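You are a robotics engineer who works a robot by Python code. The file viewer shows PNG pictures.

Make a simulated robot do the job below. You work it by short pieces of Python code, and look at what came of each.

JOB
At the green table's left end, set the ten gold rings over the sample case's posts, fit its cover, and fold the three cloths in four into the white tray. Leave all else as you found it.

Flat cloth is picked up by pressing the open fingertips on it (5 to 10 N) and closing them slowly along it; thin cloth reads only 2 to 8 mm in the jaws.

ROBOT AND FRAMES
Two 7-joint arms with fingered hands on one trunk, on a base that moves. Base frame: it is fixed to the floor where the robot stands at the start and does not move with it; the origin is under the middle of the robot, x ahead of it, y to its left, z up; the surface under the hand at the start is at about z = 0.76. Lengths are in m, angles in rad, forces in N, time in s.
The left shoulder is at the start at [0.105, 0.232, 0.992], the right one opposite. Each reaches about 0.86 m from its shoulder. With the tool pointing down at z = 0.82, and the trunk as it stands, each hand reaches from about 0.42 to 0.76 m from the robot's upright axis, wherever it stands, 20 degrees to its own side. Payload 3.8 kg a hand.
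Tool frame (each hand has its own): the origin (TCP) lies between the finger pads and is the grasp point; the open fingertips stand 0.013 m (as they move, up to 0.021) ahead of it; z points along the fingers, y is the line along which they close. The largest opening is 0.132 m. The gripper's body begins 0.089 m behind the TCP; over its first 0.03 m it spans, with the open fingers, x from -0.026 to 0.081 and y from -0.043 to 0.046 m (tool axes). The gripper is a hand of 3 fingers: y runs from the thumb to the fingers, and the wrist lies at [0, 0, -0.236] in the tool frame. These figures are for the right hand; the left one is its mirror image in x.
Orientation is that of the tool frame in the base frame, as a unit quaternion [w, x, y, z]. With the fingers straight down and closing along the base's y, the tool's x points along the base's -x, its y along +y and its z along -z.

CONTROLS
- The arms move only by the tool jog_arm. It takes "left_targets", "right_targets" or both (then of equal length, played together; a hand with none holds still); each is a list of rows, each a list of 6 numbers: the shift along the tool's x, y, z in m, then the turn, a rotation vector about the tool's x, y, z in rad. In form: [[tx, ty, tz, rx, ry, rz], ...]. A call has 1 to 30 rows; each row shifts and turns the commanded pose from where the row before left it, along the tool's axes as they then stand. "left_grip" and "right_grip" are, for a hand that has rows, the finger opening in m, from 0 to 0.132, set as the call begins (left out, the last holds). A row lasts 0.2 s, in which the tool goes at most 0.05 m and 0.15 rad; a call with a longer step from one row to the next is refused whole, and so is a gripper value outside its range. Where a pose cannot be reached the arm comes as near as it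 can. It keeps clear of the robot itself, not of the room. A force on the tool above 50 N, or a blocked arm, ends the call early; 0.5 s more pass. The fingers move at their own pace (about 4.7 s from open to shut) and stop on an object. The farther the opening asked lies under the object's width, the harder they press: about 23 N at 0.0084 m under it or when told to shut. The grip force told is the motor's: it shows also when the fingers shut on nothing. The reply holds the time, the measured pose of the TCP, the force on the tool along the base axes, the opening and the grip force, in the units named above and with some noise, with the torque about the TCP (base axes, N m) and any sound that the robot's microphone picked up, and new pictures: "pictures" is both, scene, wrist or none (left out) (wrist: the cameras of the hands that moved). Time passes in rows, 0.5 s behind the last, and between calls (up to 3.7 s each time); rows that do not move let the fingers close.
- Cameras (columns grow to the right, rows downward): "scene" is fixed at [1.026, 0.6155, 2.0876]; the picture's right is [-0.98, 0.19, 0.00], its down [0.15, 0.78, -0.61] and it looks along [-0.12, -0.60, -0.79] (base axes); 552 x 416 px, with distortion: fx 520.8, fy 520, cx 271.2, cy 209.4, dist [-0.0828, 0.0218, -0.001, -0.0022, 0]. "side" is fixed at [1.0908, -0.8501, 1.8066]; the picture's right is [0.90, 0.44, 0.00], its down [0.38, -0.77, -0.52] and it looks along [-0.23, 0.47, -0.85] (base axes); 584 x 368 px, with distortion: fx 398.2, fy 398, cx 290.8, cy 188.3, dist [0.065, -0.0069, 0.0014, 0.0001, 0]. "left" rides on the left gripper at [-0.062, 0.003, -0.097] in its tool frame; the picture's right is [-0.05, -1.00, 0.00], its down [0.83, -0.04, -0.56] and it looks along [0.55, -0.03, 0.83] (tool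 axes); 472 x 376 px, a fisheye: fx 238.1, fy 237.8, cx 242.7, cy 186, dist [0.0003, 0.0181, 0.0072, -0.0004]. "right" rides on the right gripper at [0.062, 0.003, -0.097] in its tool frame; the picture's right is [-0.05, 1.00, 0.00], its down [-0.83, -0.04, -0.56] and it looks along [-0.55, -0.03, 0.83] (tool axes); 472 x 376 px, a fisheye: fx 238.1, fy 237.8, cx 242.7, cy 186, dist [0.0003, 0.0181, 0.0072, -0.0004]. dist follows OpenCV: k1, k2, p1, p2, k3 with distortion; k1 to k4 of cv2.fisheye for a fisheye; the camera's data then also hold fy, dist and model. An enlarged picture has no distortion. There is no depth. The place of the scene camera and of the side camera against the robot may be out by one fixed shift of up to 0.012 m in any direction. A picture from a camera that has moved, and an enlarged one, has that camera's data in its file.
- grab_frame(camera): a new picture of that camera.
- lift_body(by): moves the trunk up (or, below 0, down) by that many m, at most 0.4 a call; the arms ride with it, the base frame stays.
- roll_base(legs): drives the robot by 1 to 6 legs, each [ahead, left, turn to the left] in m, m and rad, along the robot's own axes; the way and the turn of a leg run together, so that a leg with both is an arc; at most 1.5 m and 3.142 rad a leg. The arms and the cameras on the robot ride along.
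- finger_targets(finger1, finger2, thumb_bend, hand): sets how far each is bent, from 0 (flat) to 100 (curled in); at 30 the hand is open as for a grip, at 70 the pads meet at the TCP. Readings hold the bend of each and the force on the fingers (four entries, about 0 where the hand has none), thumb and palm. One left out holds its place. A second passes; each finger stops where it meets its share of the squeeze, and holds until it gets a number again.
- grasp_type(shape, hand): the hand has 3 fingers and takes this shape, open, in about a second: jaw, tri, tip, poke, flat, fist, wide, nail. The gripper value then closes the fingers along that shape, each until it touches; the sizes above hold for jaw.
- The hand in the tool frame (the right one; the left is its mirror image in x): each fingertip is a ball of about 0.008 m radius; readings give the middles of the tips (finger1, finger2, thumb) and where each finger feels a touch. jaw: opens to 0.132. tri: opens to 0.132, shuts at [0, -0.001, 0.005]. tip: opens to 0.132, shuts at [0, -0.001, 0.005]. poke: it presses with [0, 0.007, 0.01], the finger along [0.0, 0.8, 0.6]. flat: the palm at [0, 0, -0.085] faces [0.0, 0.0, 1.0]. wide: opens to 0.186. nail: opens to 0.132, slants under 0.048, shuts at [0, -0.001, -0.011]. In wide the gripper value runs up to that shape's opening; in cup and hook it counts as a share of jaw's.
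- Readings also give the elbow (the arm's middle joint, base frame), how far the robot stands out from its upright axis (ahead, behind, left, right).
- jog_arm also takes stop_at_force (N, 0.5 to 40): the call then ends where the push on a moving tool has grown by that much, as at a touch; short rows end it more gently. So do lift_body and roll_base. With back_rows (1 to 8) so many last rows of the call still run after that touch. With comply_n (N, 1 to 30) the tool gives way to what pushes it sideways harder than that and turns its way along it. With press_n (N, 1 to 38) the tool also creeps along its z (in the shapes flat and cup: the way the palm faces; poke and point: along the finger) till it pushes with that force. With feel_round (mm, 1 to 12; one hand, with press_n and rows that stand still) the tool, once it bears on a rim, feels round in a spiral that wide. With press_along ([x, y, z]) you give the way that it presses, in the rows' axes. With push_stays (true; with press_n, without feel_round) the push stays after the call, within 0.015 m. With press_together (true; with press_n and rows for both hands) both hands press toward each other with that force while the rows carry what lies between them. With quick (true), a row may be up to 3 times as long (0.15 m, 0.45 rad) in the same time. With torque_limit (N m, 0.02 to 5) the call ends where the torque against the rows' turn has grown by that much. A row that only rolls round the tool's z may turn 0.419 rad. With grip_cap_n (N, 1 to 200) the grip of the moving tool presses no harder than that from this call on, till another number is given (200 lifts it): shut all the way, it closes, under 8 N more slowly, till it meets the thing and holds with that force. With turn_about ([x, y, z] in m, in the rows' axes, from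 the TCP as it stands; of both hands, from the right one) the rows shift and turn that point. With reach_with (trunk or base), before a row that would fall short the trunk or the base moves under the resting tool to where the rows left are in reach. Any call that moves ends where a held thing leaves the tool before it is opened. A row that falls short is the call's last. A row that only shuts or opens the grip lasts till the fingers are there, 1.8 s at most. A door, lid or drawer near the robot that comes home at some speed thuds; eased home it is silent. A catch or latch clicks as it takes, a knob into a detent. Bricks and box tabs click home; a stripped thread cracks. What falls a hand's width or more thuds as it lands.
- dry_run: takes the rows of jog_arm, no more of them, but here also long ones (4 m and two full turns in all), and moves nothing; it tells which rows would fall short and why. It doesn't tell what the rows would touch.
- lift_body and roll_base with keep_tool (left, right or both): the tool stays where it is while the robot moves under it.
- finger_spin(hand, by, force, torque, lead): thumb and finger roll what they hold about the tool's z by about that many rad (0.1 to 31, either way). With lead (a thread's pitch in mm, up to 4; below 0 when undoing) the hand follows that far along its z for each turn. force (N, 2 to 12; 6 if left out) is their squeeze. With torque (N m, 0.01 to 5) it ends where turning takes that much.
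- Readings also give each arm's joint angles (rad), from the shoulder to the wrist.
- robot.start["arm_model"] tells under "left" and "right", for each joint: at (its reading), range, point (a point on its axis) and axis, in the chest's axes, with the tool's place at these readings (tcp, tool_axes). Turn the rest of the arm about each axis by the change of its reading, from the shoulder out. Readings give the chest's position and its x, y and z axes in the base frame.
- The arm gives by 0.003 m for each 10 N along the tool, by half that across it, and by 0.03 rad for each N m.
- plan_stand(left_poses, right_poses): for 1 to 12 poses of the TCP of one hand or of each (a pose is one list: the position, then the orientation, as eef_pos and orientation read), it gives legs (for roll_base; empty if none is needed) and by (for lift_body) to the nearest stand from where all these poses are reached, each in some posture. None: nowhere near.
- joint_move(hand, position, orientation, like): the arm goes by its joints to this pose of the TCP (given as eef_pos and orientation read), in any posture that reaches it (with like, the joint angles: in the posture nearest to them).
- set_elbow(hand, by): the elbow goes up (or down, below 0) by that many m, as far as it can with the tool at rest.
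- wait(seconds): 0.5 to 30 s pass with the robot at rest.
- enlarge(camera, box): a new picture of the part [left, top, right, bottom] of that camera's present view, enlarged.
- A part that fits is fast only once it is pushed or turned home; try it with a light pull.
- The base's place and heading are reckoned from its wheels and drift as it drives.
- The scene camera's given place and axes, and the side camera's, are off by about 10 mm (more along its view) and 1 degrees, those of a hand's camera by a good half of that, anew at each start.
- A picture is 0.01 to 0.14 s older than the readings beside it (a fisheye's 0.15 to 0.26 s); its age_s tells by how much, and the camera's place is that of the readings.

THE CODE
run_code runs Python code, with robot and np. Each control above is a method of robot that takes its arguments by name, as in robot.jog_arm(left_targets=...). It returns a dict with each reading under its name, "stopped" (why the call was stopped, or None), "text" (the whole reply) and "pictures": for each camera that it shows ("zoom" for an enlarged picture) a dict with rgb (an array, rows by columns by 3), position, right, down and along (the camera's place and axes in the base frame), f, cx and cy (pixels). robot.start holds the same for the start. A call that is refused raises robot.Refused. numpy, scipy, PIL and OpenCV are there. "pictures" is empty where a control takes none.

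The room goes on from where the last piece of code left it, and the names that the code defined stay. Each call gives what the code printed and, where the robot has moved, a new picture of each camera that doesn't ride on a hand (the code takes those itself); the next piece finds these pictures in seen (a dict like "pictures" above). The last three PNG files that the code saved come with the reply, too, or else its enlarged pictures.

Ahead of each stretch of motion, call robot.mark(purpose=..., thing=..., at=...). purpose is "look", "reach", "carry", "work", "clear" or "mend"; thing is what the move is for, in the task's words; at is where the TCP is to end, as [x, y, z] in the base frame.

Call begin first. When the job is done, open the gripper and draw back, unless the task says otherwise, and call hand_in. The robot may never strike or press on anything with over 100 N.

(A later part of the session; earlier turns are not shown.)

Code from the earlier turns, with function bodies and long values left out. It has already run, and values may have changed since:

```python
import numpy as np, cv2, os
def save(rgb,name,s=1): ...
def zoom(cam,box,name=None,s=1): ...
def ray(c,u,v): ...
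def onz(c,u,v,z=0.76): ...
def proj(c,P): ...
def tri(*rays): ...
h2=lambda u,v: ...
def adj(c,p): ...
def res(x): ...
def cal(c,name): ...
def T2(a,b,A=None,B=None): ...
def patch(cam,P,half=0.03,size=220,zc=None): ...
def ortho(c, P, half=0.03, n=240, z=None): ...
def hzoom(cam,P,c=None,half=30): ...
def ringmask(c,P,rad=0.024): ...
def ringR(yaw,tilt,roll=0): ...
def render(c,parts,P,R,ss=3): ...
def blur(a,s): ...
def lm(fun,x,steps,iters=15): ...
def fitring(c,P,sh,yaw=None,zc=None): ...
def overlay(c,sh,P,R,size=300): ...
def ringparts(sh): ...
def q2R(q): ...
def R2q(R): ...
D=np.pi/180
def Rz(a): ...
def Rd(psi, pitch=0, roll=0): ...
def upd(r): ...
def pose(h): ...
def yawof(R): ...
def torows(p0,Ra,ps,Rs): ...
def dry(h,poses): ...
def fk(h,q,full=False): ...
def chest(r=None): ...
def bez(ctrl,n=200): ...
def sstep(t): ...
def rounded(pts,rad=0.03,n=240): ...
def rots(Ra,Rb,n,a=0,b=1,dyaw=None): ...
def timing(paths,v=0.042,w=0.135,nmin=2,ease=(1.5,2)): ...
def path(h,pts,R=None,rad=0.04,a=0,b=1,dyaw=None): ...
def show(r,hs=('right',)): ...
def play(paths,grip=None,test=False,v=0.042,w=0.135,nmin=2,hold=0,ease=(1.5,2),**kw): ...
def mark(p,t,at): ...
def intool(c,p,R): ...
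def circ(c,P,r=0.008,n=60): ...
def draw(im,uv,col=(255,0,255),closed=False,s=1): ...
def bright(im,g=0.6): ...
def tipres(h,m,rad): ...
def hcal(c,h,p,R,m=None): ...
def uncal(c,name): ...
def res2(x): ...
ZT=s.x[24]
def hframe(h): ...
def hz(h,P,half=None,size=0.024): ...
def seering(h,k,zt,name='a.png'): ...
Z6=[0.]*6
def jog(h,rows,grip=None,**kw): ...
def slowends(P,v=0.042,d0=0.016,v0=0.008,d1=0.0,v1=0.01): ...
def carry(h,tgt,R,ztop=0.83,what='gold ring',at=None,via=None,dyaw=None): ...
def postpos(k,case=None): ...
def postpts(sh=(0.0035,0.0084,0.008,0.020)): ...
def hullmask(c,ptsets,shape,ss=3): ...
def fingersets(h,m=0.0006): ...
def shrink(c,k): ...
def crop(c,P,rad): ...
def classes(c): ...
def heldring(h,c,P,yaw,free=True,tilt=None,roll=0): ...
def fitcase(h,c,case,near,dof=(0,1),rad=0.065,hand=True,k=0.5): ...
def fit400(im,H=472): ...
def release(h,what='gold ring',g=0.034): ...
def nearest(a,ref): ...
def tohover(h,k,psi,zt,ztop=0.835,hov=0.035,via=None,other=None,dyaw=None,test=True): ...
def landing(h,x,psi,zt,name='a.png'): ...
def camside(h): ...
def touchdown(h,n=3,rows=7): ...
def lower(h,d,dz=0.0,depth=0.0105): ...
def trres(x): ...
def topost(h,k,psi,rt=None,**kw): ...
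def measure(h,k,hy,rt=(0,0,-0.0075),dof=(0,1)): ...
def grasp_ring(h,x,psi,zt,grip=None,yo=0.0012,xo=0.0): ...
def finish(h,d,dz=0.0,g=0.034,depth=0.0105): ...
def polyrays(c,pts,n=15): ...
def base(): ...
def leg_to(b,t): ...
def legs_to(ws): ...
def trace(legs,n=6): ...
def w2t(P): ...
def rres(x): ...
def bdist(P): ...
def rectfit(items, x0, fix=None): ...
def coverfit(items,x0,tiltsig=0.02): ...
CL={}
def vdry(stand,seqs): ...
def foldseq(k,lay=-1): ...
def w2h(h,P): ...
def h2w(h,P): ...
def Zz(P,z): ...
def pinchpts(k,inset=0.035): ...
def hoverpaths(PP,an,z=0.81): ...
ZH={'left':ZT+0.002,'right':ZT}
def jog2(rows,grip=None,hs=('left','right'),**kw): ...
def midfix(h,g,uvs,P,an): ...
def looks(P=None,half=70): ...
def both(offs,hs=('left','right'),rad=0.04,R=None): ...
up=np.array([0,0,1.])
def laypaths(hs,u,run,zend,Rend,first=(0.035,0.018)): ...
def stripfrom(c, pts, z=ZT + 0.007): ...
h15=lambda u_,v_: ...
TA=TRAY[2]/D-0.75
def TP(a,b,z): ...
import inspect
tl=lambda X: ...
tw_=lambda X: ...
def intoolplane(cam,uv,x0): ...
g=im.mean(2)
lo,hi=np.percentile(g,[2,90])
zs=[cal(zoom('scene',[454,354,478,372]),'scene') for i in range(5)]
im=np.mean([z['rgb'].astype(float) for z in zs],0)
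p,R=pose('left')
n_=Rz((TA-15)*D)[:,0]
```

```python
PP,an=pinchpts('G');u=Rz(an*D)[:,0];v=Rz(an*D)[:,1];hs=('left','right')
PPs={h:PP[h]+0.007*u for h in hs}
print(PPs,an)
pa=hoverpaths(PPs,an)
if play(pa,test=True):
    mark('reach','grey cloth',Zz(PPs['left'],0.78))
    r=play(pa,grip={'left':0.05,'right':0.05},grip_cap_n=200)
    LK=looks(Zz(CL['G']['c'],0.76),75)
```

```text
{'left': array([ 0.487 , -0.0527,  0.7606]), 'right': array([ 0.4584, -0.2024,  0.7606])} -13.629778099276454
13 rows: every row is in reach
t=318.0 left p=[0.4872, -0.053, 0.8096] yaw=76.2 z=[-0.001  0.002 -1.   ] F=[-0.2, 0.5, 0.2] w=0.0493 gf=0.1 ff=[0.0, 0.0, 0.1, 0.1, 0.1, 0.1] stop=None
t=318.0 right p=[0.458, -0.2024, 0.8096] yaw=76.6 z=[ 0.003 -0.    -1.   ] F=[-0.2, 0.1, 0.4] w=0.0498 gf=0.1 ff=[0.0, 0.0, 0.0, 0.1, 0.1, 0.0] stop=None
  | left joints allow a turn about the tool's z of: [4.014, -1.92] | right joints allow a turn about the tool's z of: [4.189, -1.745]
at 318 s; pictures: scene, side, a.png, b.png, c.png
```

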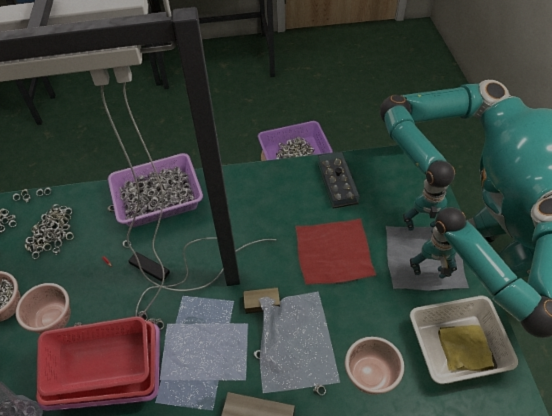

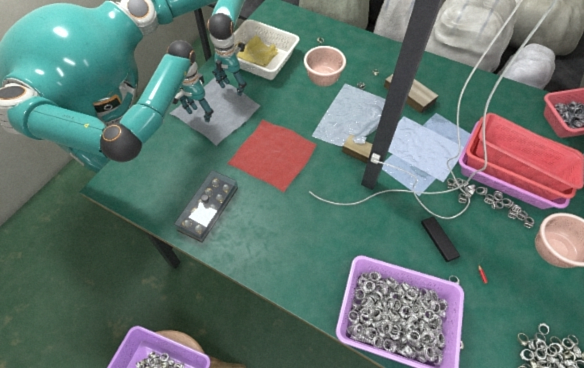

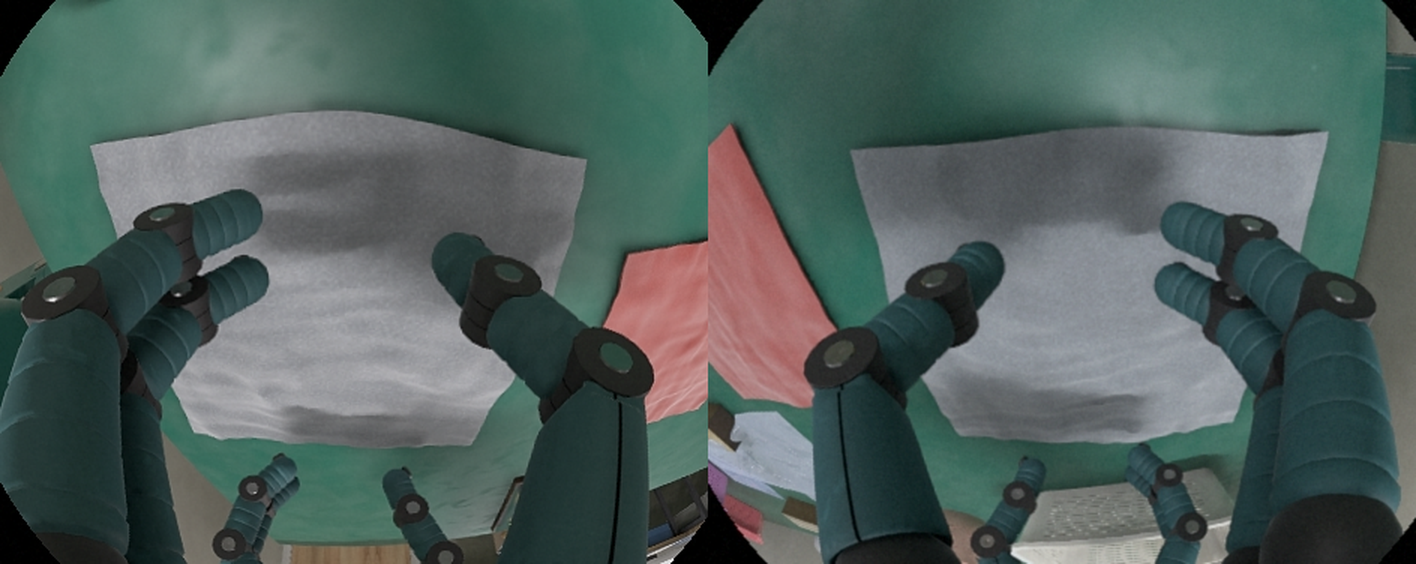

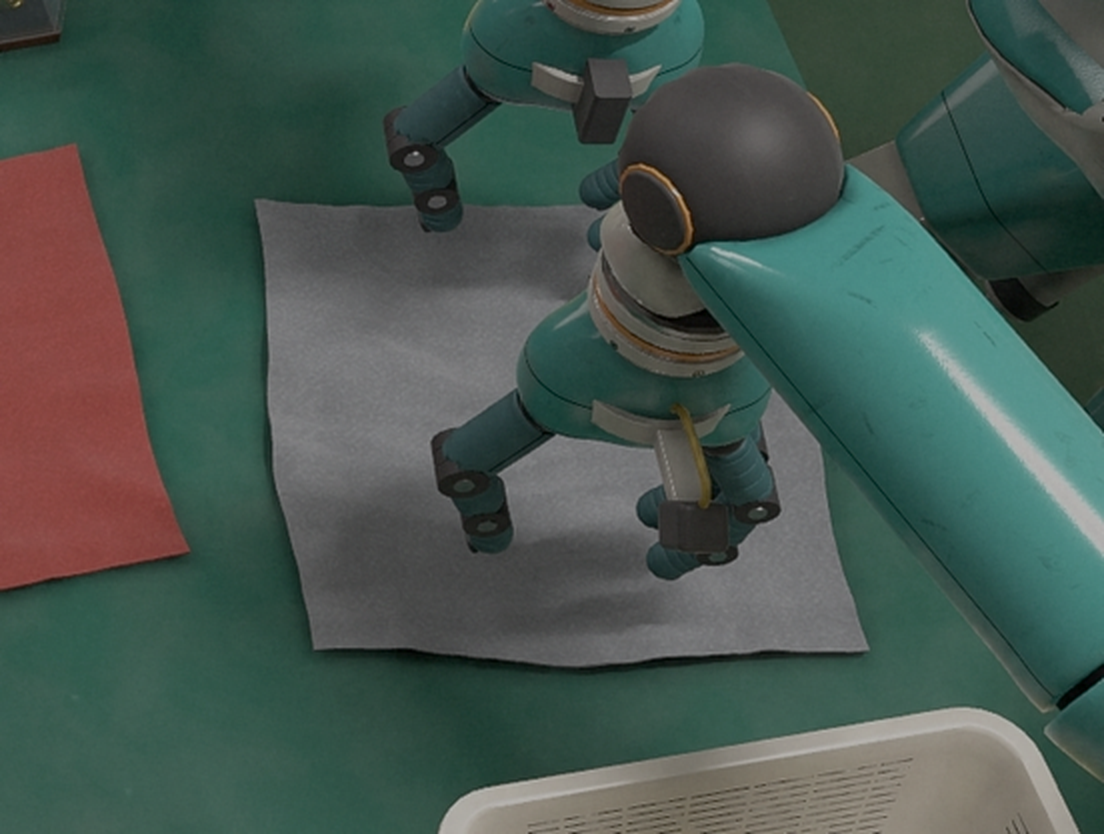

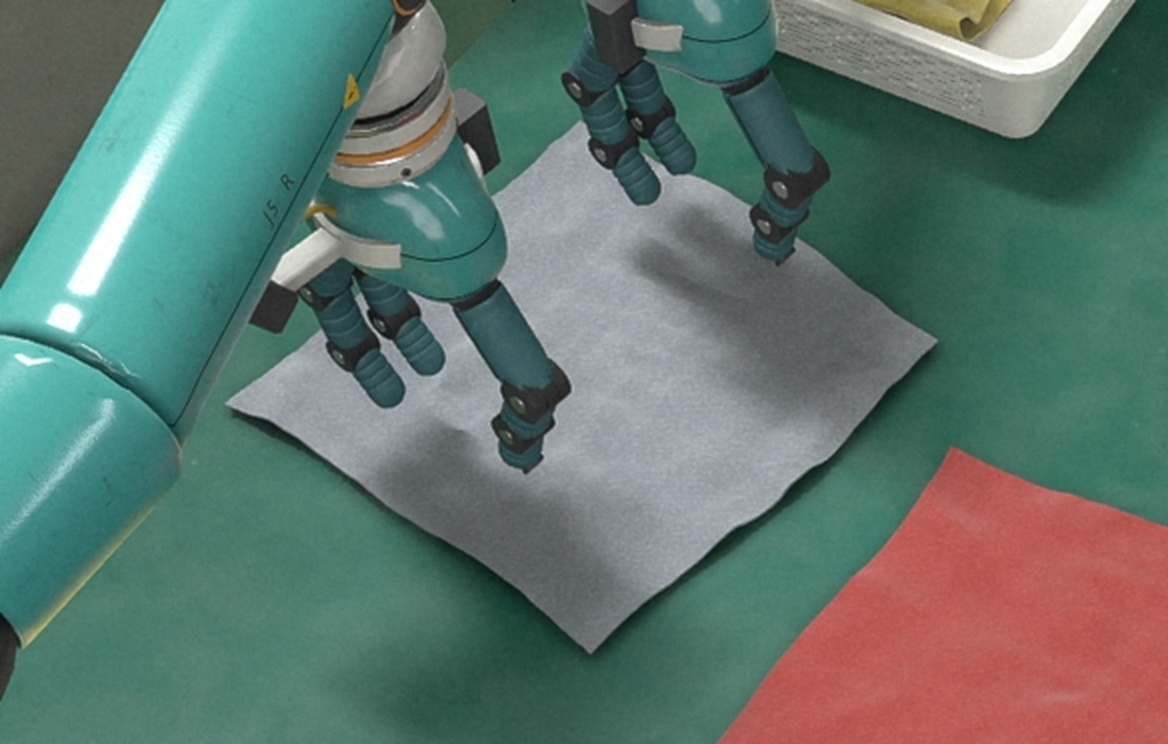

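```python
sc,sd,gL,gR=LK
def midfix15(h,g,uvs,P,an,z=0.005):
    A,B=[onz(g,*h15(*uv),ZH[h]+z) for uv in uvs];m=(A+B)/2;u=Rz(an*D)[:,0];v=Rz(an*D)[:,1]
    print(h,'len',np.linalg.norm(A-B),'mid-P along',(m-P)@u,'edge',(m-P)@v,'ang',np.degrees(np.arctan2((B-A)[1],(B-A)[0])));return P+u*((m-P)@u)
PM={'left':midfix15('left',gL,[(91,145),(587,159)],PP['left'],an),'right':midfix15('right',gR,[(1328-708,131),(850-708,151)],PP['right'],an)}
print(PM)
for nm,A,B in [('far-',(255,199),(591,654)),('far+',(314,649),(938,341)),('near+',(869,651),(580,125))]:
    print(nm,T2(A,B,sc,sd))
print(onz(sd,*h2(226,405),0.762))
```

```text
left len 0.21855883149277563 mid-P along -0.002545402545261374 edge 0.029706464954507374 ang -13.55006177569634
right len 0.2176710878259019 mid-P along -0.0007969895022111599 edge -0.03911950959223511 ang -13.153215801871514
{'left': array([ 0.4777, -0.0504,  0.7606]), 'right': array([ 0.4508, -0.2006,  0.7606])}
far- (array([ 0.5336, -0.2587,  0.7608]), [0.0004114345155662614, 0.00041143451556636533])
far+ (array([ 0.5827, -0.0424,  0.7598]), [5.321290634277984e-05, 5.321290634295381e-05])
near+ (array([0.3683, 0.0052, 0.7586]), [0.0003586497513898095, 0.00035864975138979956])
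[ 0.3204 -0.2117  0.762 ]
at 318 s; pictures: none, as the robot has not moved
```

```python
PQ={h:PM[h]+0.006*u-0.004*v for h in hs}
r=play({h:path(h,[Zz(PQ[h],0.795),Zz(PQ[h],ZH[h]+0.021)],Rd(an+90),rad=0.008) for h in hs},v=0.014)
mark('work','grey cloth: pinch up',Zz(PQ['left'],0.772))
r=jog2([Z6]*7,press_n=7)
r=jog2([Z6]*13,grip=0,press_n=7,grip_cap_n=7.5)
mark('work','grey cloth: fold in half',Zz(PQ['left']+0.06*u,0.888))
pa={h:path(h,[pose(h)[0]+0.05*up+0.004*u,pose(h)[0]+0.115*up+0.06*u],rad=0.05) for h in hs}
r=play(pa,v=0.02)
LK=looks(Zz(CL['G']['c']+0.05*u,0.80),75)
```

```text
t=319.3 left p=[0.4824, -0.0555, 0.7791] yaw=76.7 z=[-0.003  0.    -1.   ] F=[-0.5, 0.3, 0.3] w=0.0493 gf=0.1 ff=[0.0, 0.0, 0.1, 0.0, 0.1, 0.0] stop=None
t=319.3 right p=[0.4556, -0.2058, 0.7774] yaw=76.1 z=[ 0.004  0.001 -1.   ] F=[-0.1, 0.1, 0.2] w=0.0498 gf=0.1 ff=[0.0, 0.0, 0.0, 0.0, 0.0, 0.0] stop=None
  | left joints allow a turn about the tool's z of: [4.014, -1.92] | right joints allow a turn about the tool's z of: [4.189, -1.745]
t=321.2 left p=[0.4821, -0.0555, 0.7724] yaw=76.6 z=[-0.007  0.002 -1.   ] F=[-0.5, 1.3, 8.0] w=0.0511 gf=0.0 ff=[0.0, 0.0, 0.0, 0.1, 0.0, 0.1] stop=None
t=321.2 right p=[0.456, -0.206, 0.7702] yaw=76.2 z=[-0.001  0.004 -1.   ] F=[0.2, -0.6, 7.8] w=0.0493 gf=0.0 ff=[0.0, 0.0, 0.1, 0.1, 0.1, 0.0] stop=None
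  | left joints allow a turn about the tool's z of: [4.014, -1.92] | right joints allow a turn about the tool's z of: [4.189, -1.745]
t=327.0 left p=[0.4818, -0.0562, 0.7731] yaw=76.6 z=[ 0.003 -0.    -1.   ] F=[-2.6, -0.3, 7.4] w=0.0 gf=8.1 ff=[0.0, 0.0, 0.1, 0.0, 0.0, 0.0] stop=None
t=327.0 right p=[0.4555, -0.2052, 0.77] yaw=76.2 z=[ 0.006  0.005 -1.   ] F=[-0.4, 1.7, 7.0] w=0.0 gf=7.5 ff=[0.0, 0.0, 0.1, 0.1, 0.0, 0.0] stop=None
  | left joints allow a turn about the tool's z of: [4.014, -1.92] | right joints allow a turn about the tool's z of: [4.189, -1.745]
t=329.2 left p=[0.5413, -0.0699, 0.8859] yaw=76.5 z=[ 0.002  0.001 -1.   ] F=[-0.9, 0.0, -0.3] w=0.0 gf=7.6 ff=[0.1, 0.0, 0.1, 0.0, 0.1, 0.1] stop=None
t=329.2 right p=[0.5153, -0.2197, 0.8822] yaw=76.0 z=[ 0.003 -0.    -1.   ] F=[0.0, 0.8, 0.0] w=0.0 gf=7.3 ff=[0.0, 0.1, 0.0, 0.0, 0.0, 0.0] stop=None
  | left joints allow a turn about the tool's z of: [3.84, -2.094] | right joints allow a turn about the tool's z of: [4.538, -1.571]
at 330 s; pictures: scene, side, a.png, b.png, c.png
```

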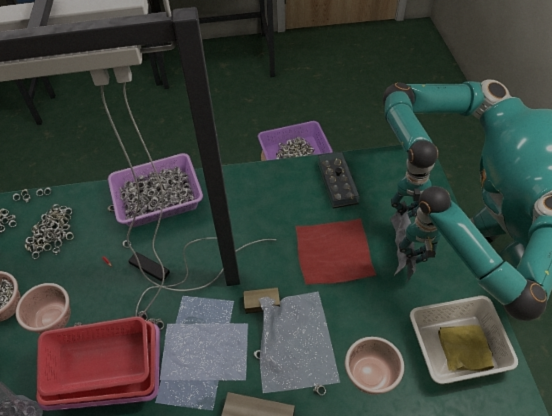

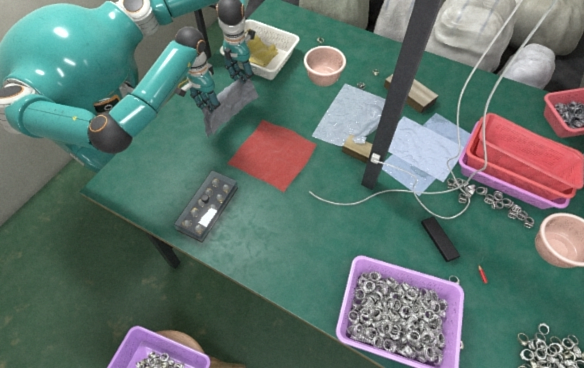

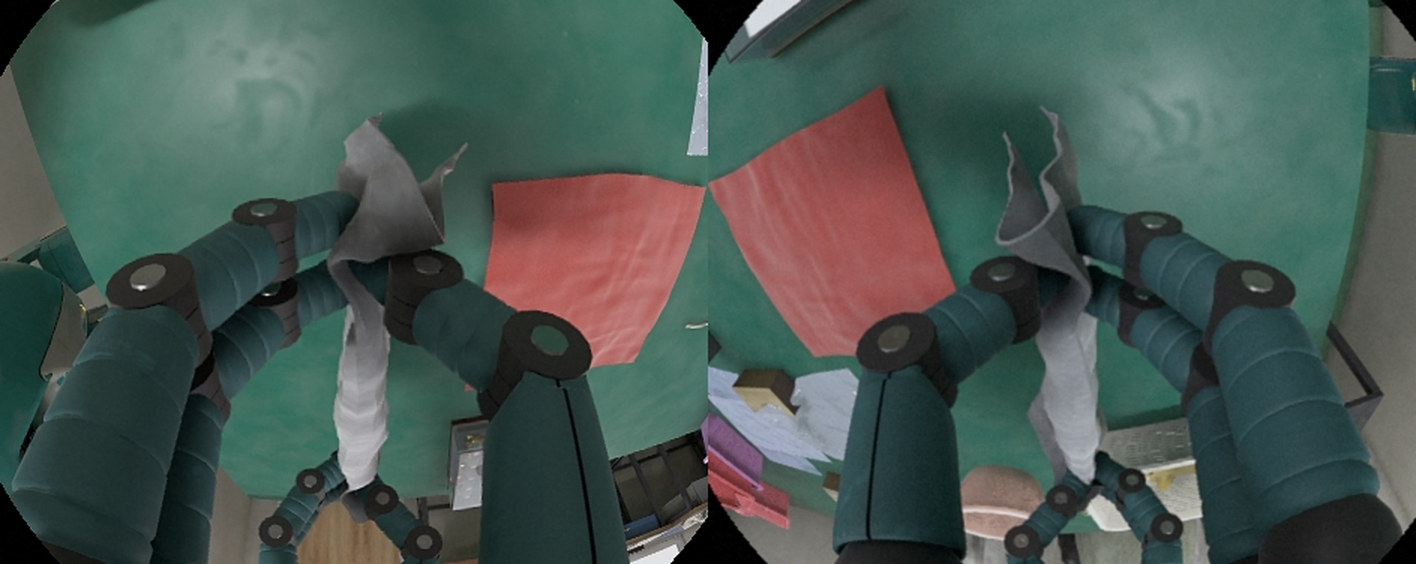

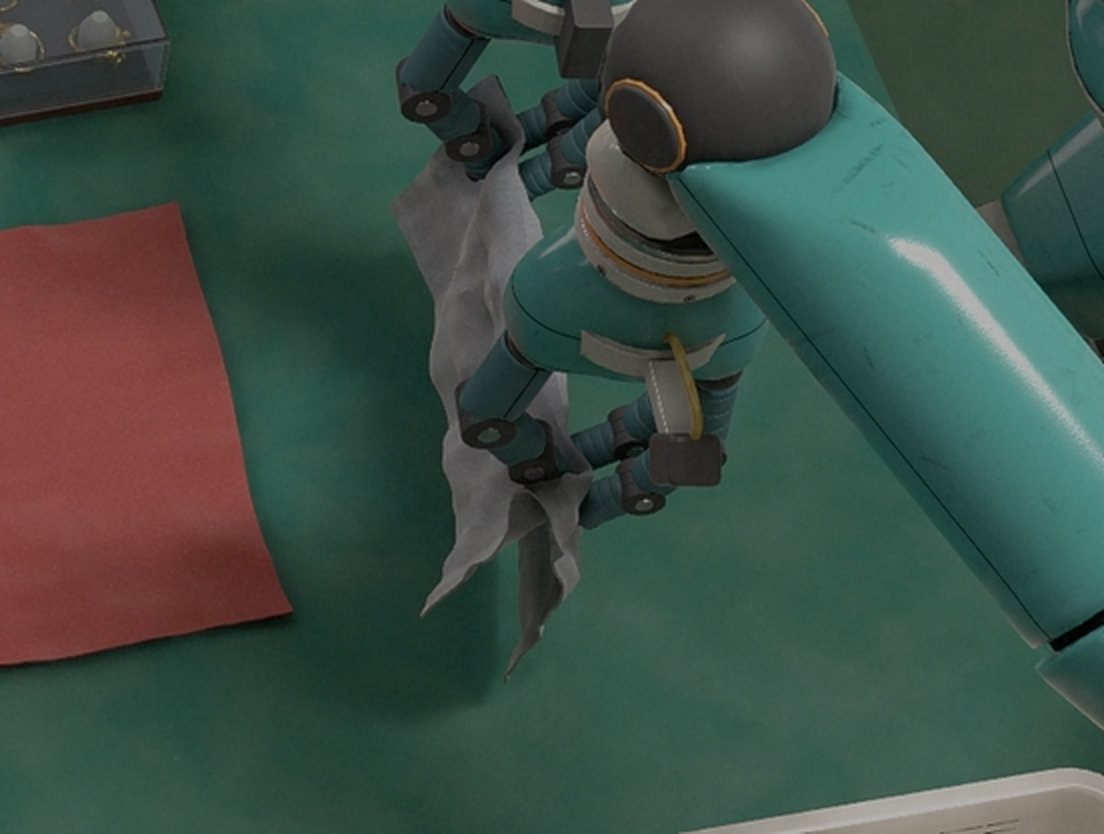

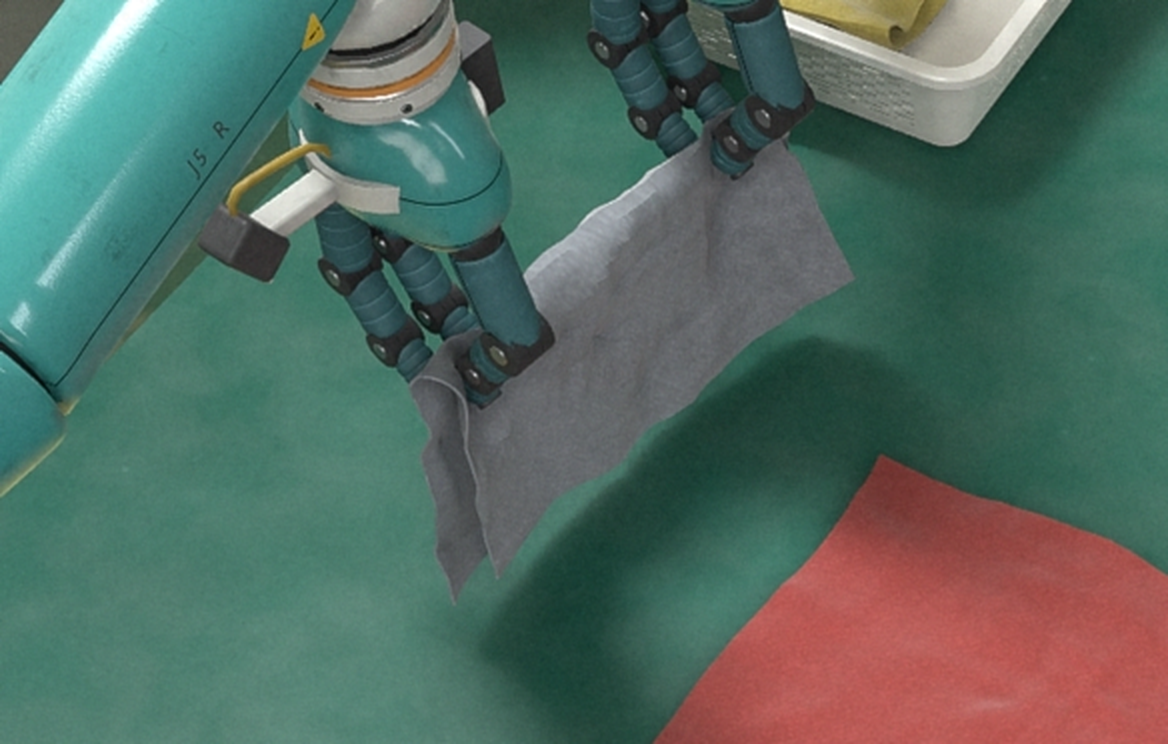

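```python
sc,sd,gL,gR=LK
def wray(h,g,uv):
    o,d=ray(g,*h15(*uv));o2=h2w(h,o);d2=h2w(h,o+d)-o2;return o2-np.array([0,0,ZH[h]-ZT]),d2/np.linalg.norm(d2)
print('far+',T2((421,616),(854,279),sc,sd),tri(ray(sc,*h2(421,616)),wray('left',gL,(467,143))))
print('near+',tri(ray(sc,*h2(505,681)),wray('left',gL,(381,113))))
print('far-',tri(ray(sd,*h2(498,578)),wray('right',gR,(1005-708,132))))
print('near-',tri(ray(sd,*h2(454,603)),wray('right',gR,(1041-708,106))))
pa=laypaths(hs,-u,0.125,{h:ZH[h]+0.022 for h in hs},Rd(an+90))
play(pa,test=True,v=0.014)
```

```text
far+ (array([ 0.586 , -0.0536,  0.8156]), [9.042106424729404e-05, 9.042106424741367e-05]) (array([ 0.5839, -0.0584,  0.8089]), [0.00122767085348101, 0.001227670853481117])
near+ (array([ 0.5471, -0.0453,  0.7658]), [0.0013854697184164102, 0.0013854697184165522])
far- (array([ 0.5254, -0.2543,  0.8038]), [0.003066857980818243, 0.003066857980818272])
near- (array([ 0.5062, -0.2609,  0.786 ]), [0.0016229013672549176, 0.0016229013672548226])
14 rows: every row is in reach
at 330 s; pictures: scene, side
```

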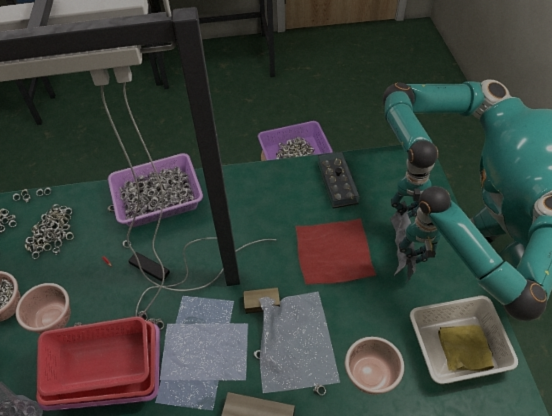

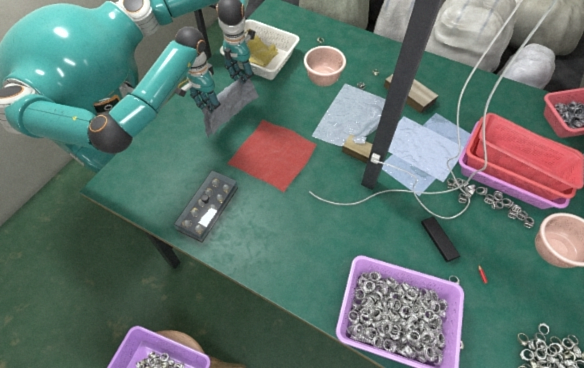

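```python
mark('work','grey cloth: lay the half fold',pa['left'][0][-1])
r=play(pa,v=0.014)
LK=looks(Zz(CL['G']['c']-0.02*u,0.77),75)
mark('clear','grey cloth',pose('left')[0]+0.06*up)
r=play({h:path(h,[pose(h)[0]-0.006*u+0.004*up]) for h in hs},grip={h:0.05 for h in hs},v=0.001,nmin=6,grip_cap_n=200)
r=play({h:path(h,[pose(h)[0]-0.004*u+0.02*up,pose(h)[0]-0.002*u+0.05*up],rad=0.02) for h in hs},v=0.025)
LK=looks(Zz(CL['G']['c']-0.02*u,0.77),75)
```

```text
t=333.0 left p=[0.4191, -0.0403, 0.7794] yaw=76.6 z=[ 0.  0. -1.] F=[-0.5, -1.2, 0.0] w=0.0 gf=8.0 ff=[0.0, 0.1, 0.0, 0.0, 0.0, 0.0] stop=None
t=333.0 right p=[0.3934, -0.1903, 0.7777] yaw=76.6 z=[-0.002  0.003 -1.   ] F=[0.2, 1.6, 0.0] w=0.0 gf=8.2 ff=[0.0, 0.0, 0.1, 0.0, 0.1, 0.0] stop=None
  | left joints allow a turn about the tool's z of: [4.014, -1.745] | right joints allow a turn about the tool's z of: [4.014, -1.92]
t=335.9 left p=[0.4141, -0.0387, 0.783] yaw=76.6 z=[ 0.002  0.001 -1.   ] F=[-0.6, 0.3, 0.1] w=0.0491 gf=0.1 ff=[0.1, 0.0, 0.0, 0.1, 0.1, 0.0] stop=None
t=335.9 right p=[0.3869, -0.1892, 0.7811] yaw=76.6 z=[-0.004  0.005 -1.   ] F=[0.2, 0.0, 0.1] w=0.0496 gf=0.2 ff=[0.1, 0.1, 0.0, 0.0, 0.0, 0.0] stop=None
  | left joints allow a turn about the tool's z of: [4.189, -1.745] | right joints allow a turn about the tool's z of: [4.014, -1.92]
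t=337.1 left p=[0.412, -0.0384, 0.8333] yaw=76.6 z=[-0.001 -0.006 -1.   ] F=[-0.5, 0.5, 0.1] w=0.0491 gf=0.0 ff=[0.0, 0.1, 0.0, 0.0, 0.0, 0.0] stop=None
t=337.1 right p=[0.3853, -0.1885, 0.831] yaw=76.6 z=[-0.007  0.005 -1.   ] F=[0.2, -0.1, 0.1] w=0.0496 gf=0.1 ff=[0.0, 0.0, 0.1, 0.0, 0.0, 0.0] stop=None
  | left joints allow a turn about the tool's z of: [4.189, -1.92] | right joints allow a turn about the tool's z of: [4.189, -1.92]
at 337 s; pictures: scene, side, a.png, b.png, c.png
```

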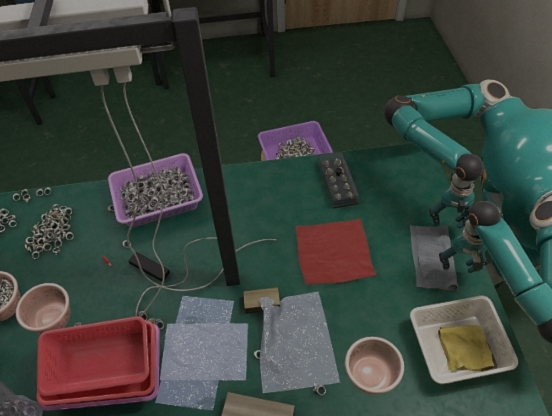

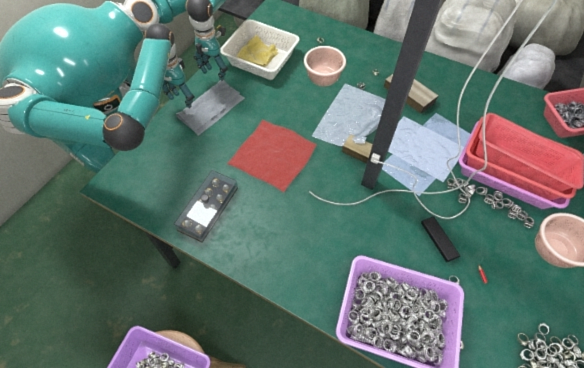

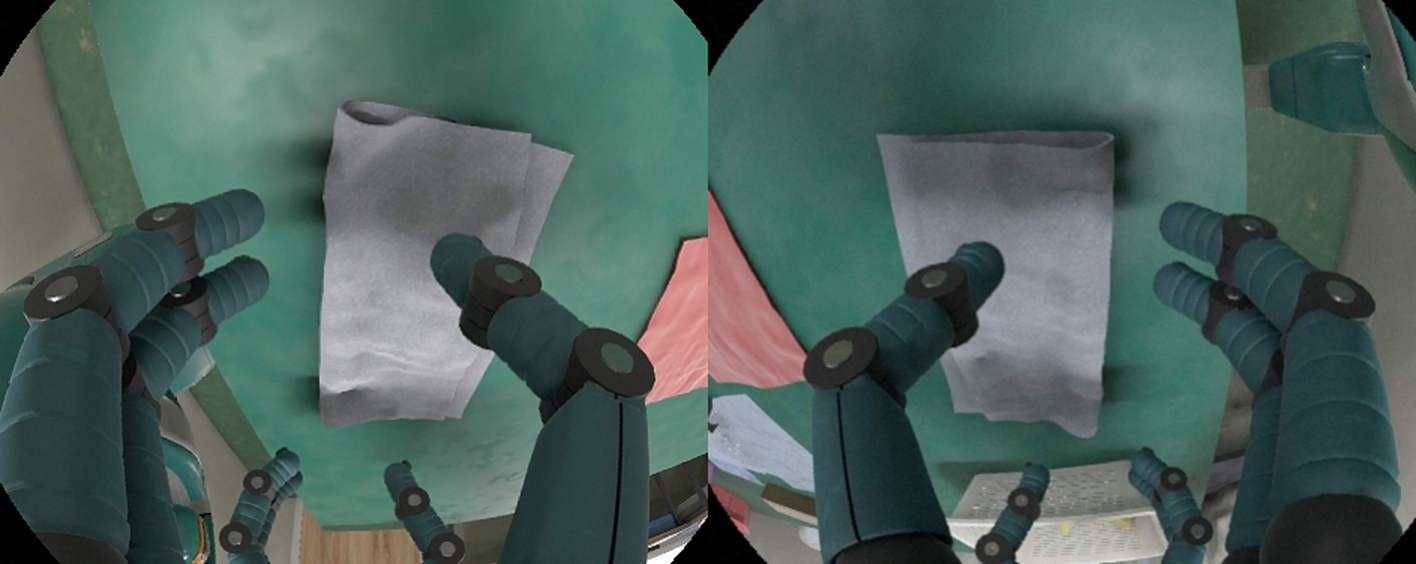

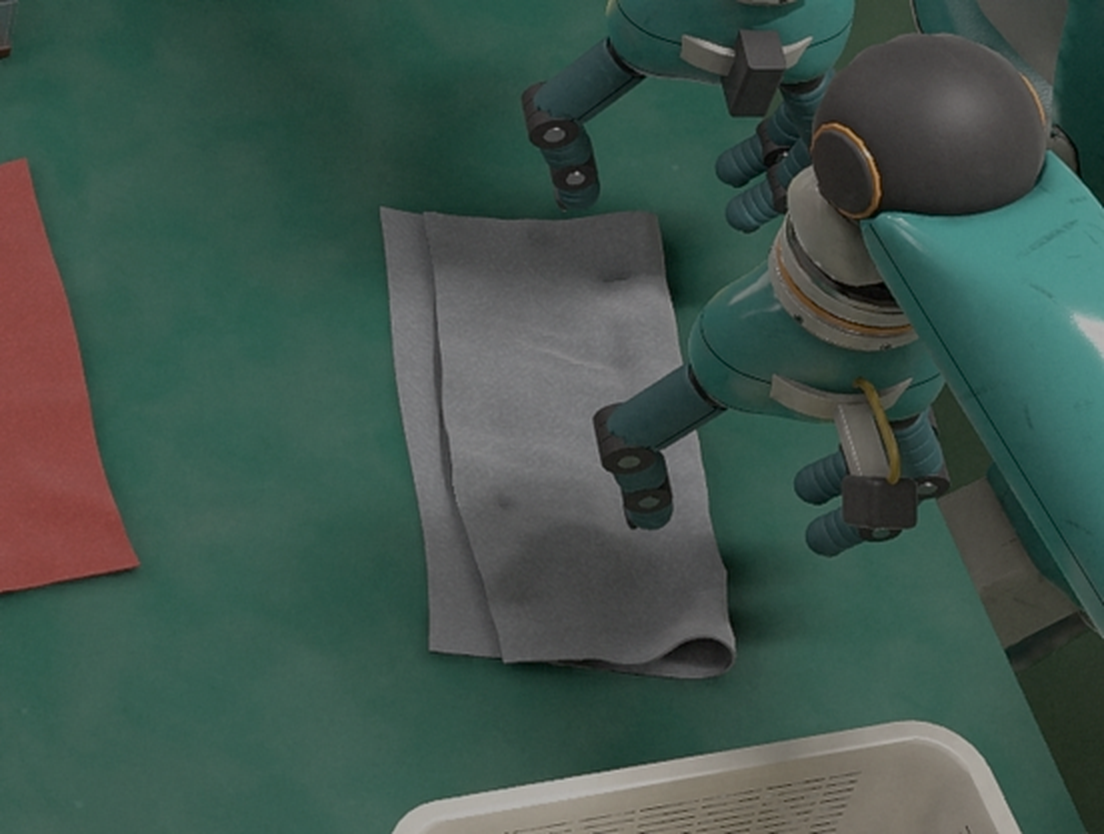

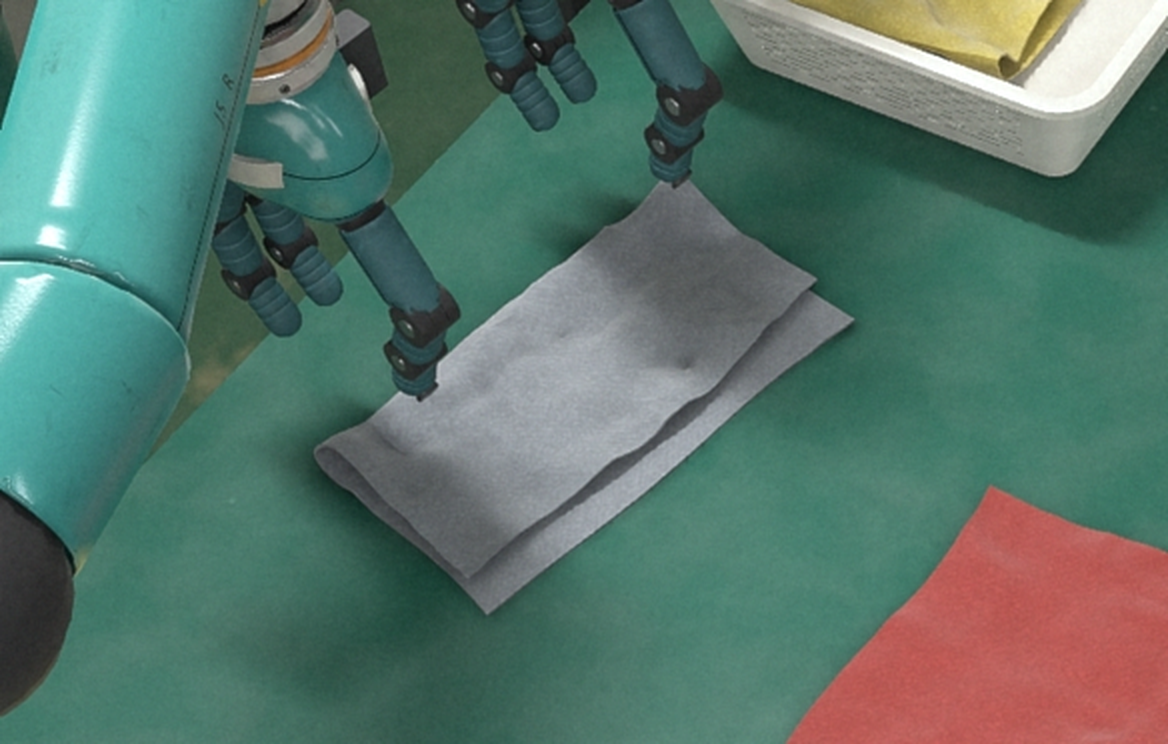

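```python
sc,sd,gL,gR=LK
pts={}
for nm,A,B in [('bot-',(380,206),(487,614)),('top-',(423,212),(469,578)),('bot+',(429,652),(855,320)),('top+',(502,662),(817,279)),('cr-',(657,213),(314,452))]:
    X,e=T2(A,B,sc,sd);pts[nm]=X;print(nm,np.round(X,4),np.round(e,4))
pts['cr+']=onz(sc,*h2(736,655),0.768);print(pts['cr+'])
ptl={nm:onz(gL,*h15(*uv),ZH['left']+z) for nm,uv,z in [('bot+',(574,154),0.003),('top+',(531,134),0.012),('cr+',(338,108),0.014),('cr mid',(323,290),0.01),('bot-',(461,417),0.003),('cr-',(322,425),0.014)]}
for k in ptl: print(k,np.round(ptl[k],4), np.round(w2h('left',pts[k]),4) if k in pts else '')
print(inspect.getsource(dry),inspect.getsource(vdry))
PR,anr=pinchpts('R');ur=Rz(anr*D)[:,0];vr=Rz(anr*D)[:,1];print(PR,anr)
for h in hs: dry(h,[(Zz(PR[h],0.83),Rd(anr+90)),(Zz(PR[h],0.772),Rd(anr+90)),(Zz(PR[h],0.887),Rd(anr+90)),(Zz(PR[h]-0.125*ur,0.778),Rd(anr+90))])
```

```text
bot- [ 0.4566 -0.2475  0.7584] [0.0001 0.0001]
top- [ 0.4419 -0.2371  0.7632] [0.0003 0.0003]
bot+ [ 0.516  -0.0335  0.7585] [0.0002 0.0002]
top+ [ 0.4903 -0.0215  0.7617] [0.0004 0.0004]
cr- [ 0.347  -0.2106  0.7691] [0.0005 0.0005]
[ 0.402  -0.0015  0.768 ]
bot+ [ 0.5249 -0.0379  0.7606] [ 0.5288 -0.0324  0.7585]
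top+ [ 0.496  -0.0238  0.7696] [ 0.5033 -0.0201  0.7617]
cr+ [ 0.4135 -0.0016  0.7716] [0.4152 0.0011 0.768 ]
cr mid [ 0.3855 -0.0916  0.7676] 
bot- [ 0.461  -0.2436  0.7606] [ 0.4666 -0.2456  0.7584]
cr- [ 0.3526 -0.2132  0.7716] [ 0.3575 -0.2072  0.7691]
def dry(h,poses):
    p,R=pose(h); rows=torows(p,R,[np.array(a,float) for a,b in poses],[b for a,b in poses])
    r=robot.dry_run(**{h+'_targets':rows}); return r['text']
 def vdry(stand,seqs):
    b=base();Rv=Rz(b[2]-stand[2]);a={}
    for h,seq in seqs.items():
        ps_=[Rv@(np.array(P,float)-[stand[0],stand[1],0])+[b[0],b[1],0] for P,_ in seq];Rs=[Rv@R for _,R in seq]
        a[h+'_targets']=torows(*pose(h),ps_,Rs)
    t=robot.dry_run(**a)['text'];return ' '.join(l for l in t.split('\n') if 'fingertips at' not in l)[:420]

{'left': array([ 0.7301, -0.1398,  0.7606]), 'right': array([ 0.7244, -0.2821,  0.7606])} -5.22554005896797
at 337 s; pictures: scene, side
```

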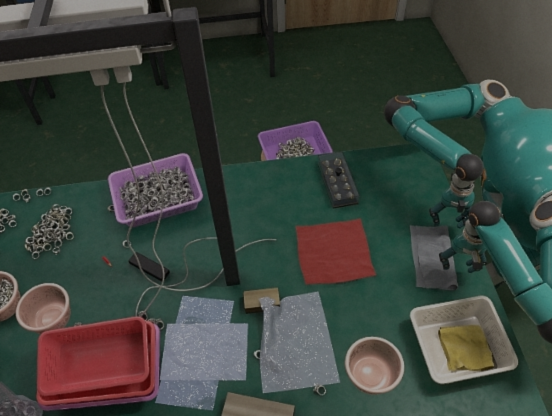

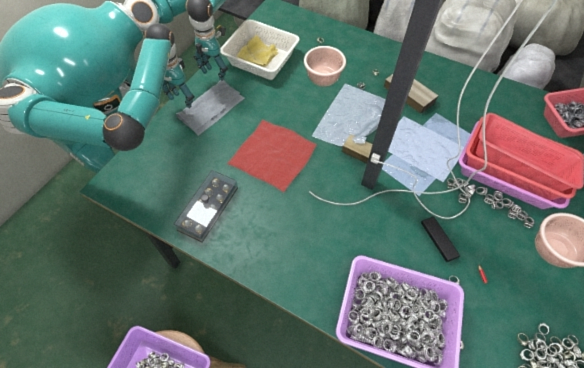

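```python
cl=lambda t:' '.join(l for l in t.split('\n') if 'fingertips at' not in l)[:500]
for h in hs: print(h,cl(dry(h,[(Zz(PR[h],0.83),Rd(anr+90)),(Zz(PR[h],0.772),Rd(anr+90)),(Zz(PR[h],0.887),Rd(anr+90)),(Zz(PR[h]-0.125*ur,0.778),Rd(anr+90))])))
print(vdry(base(),{h:[(Zz(PR[h],0.83),Rd(anr+90)),(Zz(PR[h],0.772),Rd(anr+90)),(Zz(PR[h],0.887),Rd(anr+90)),(Zz(PR[h]-0.125*ur,0.778),Rd(anr+90))] for h in hs}))
an2=-16.5;u2=Rz(an2*D)[:,0];v2=Rz(an2*D)[:,1]
P2=np.array([0.384,-0.107,0])+0.042*u2-0.003*v2;print(P2)
Rw_=(Zz(PR['right']-0.05*ur,0.86),Rd(anr+90))
print(vdry(base(),{'left':[(Zz(P2,0.83),Rd(an2)),(Zz(P2,0.772),Rd(an2)),(Zz(P2,0.95),Rd(an2)),(TP(-0.01,-0.055,0.96),Rd(TA)),(TP(-0.01,0.04,0.81),Rd(TA))],'right':[Rw_]*5}))
```

```text
left every row is in reach
right right hand would fall short: row 1, 2, 3 (row 1: the arm is stretched; short by 0.008 m and 0.0 rad; another posture of the arm reaches the last pose; with reach_with the robot looks for a place from which the rows are in reach)
right hand would fall short: row 1, 2, 3 (row 1: the arm is stretched; short by 0.008 m and 0.0 rad; another posture of the arm reaches the last pose; with reach_with the robot looks for a place from which the rows are in reach)
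[ 0.4234 -0.1218  0.    ]
every row is in reach
at 337 s; pictures: scene, side
```

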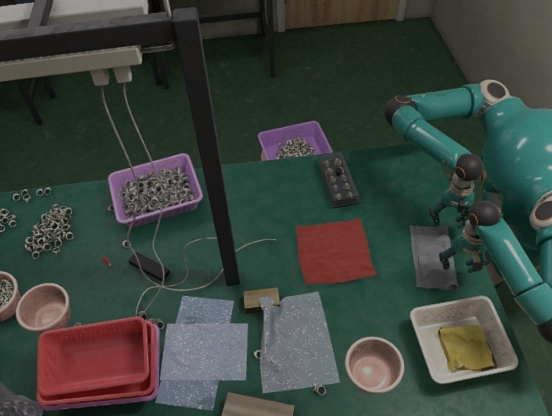

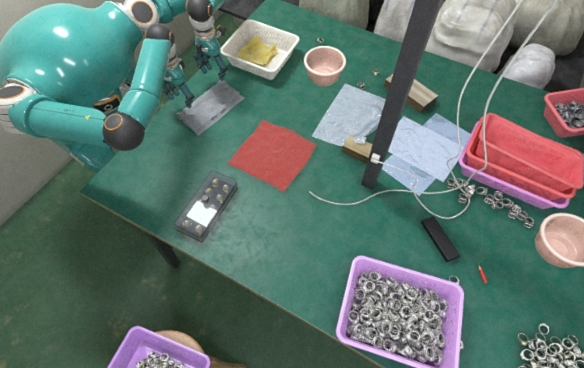

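```python
pa={'left':path('left',[Zz(P2+0.02*v2,0.84),Zz(P2,0.81)],Rd(an2),rad=0.03,a=0.1,b=1),'right':path('right',[np.array([0.41,-0.29,0.86]),np.array([0.46,-0.37,0.865])],Rd(anr+90),rad=0.05)}
if play(pa,test=True,w=0.145):
    mark('reach','grey cloth: middle of the strip',Zz(P2,0.773))
    r=play(pa,grip={'left':0.045},w=0.145)
    LK=looks(np.array([0.425,-0.125,0.77]),70)
```

```text
14 rows: every row is in reach
t=340.3 left p=[0.4234, -0.1225, 0.8094] yaw=-16.7 z=[-0.002 -0.002 -1.   ] F=[-0.7, 0.5, 0.4] w=0.0456 gf=0.0 ff=[0.0, 0.0, 0.1, 0.1, 0.1, 0.1] stop=None
t=340.3 right p=[0.4593, -0.3701, 0.866] yaw=84.5 z=[ 0.003 -0.    -1.   ] F=[-0.2, 0.2, 0.1] w=0.0496 gf=0.0 ff=[0.0, 0.1, 0.0, 0.0, 0.0, 0.0] stop=None
  | left joints allow a turn about the tool's z of: [2.793, -3.142] | right joints allow a turn about the tool's z of: [4.712, -1.571]
at 340 s; pictures: scene, side, a.png, b.png, c.png
```

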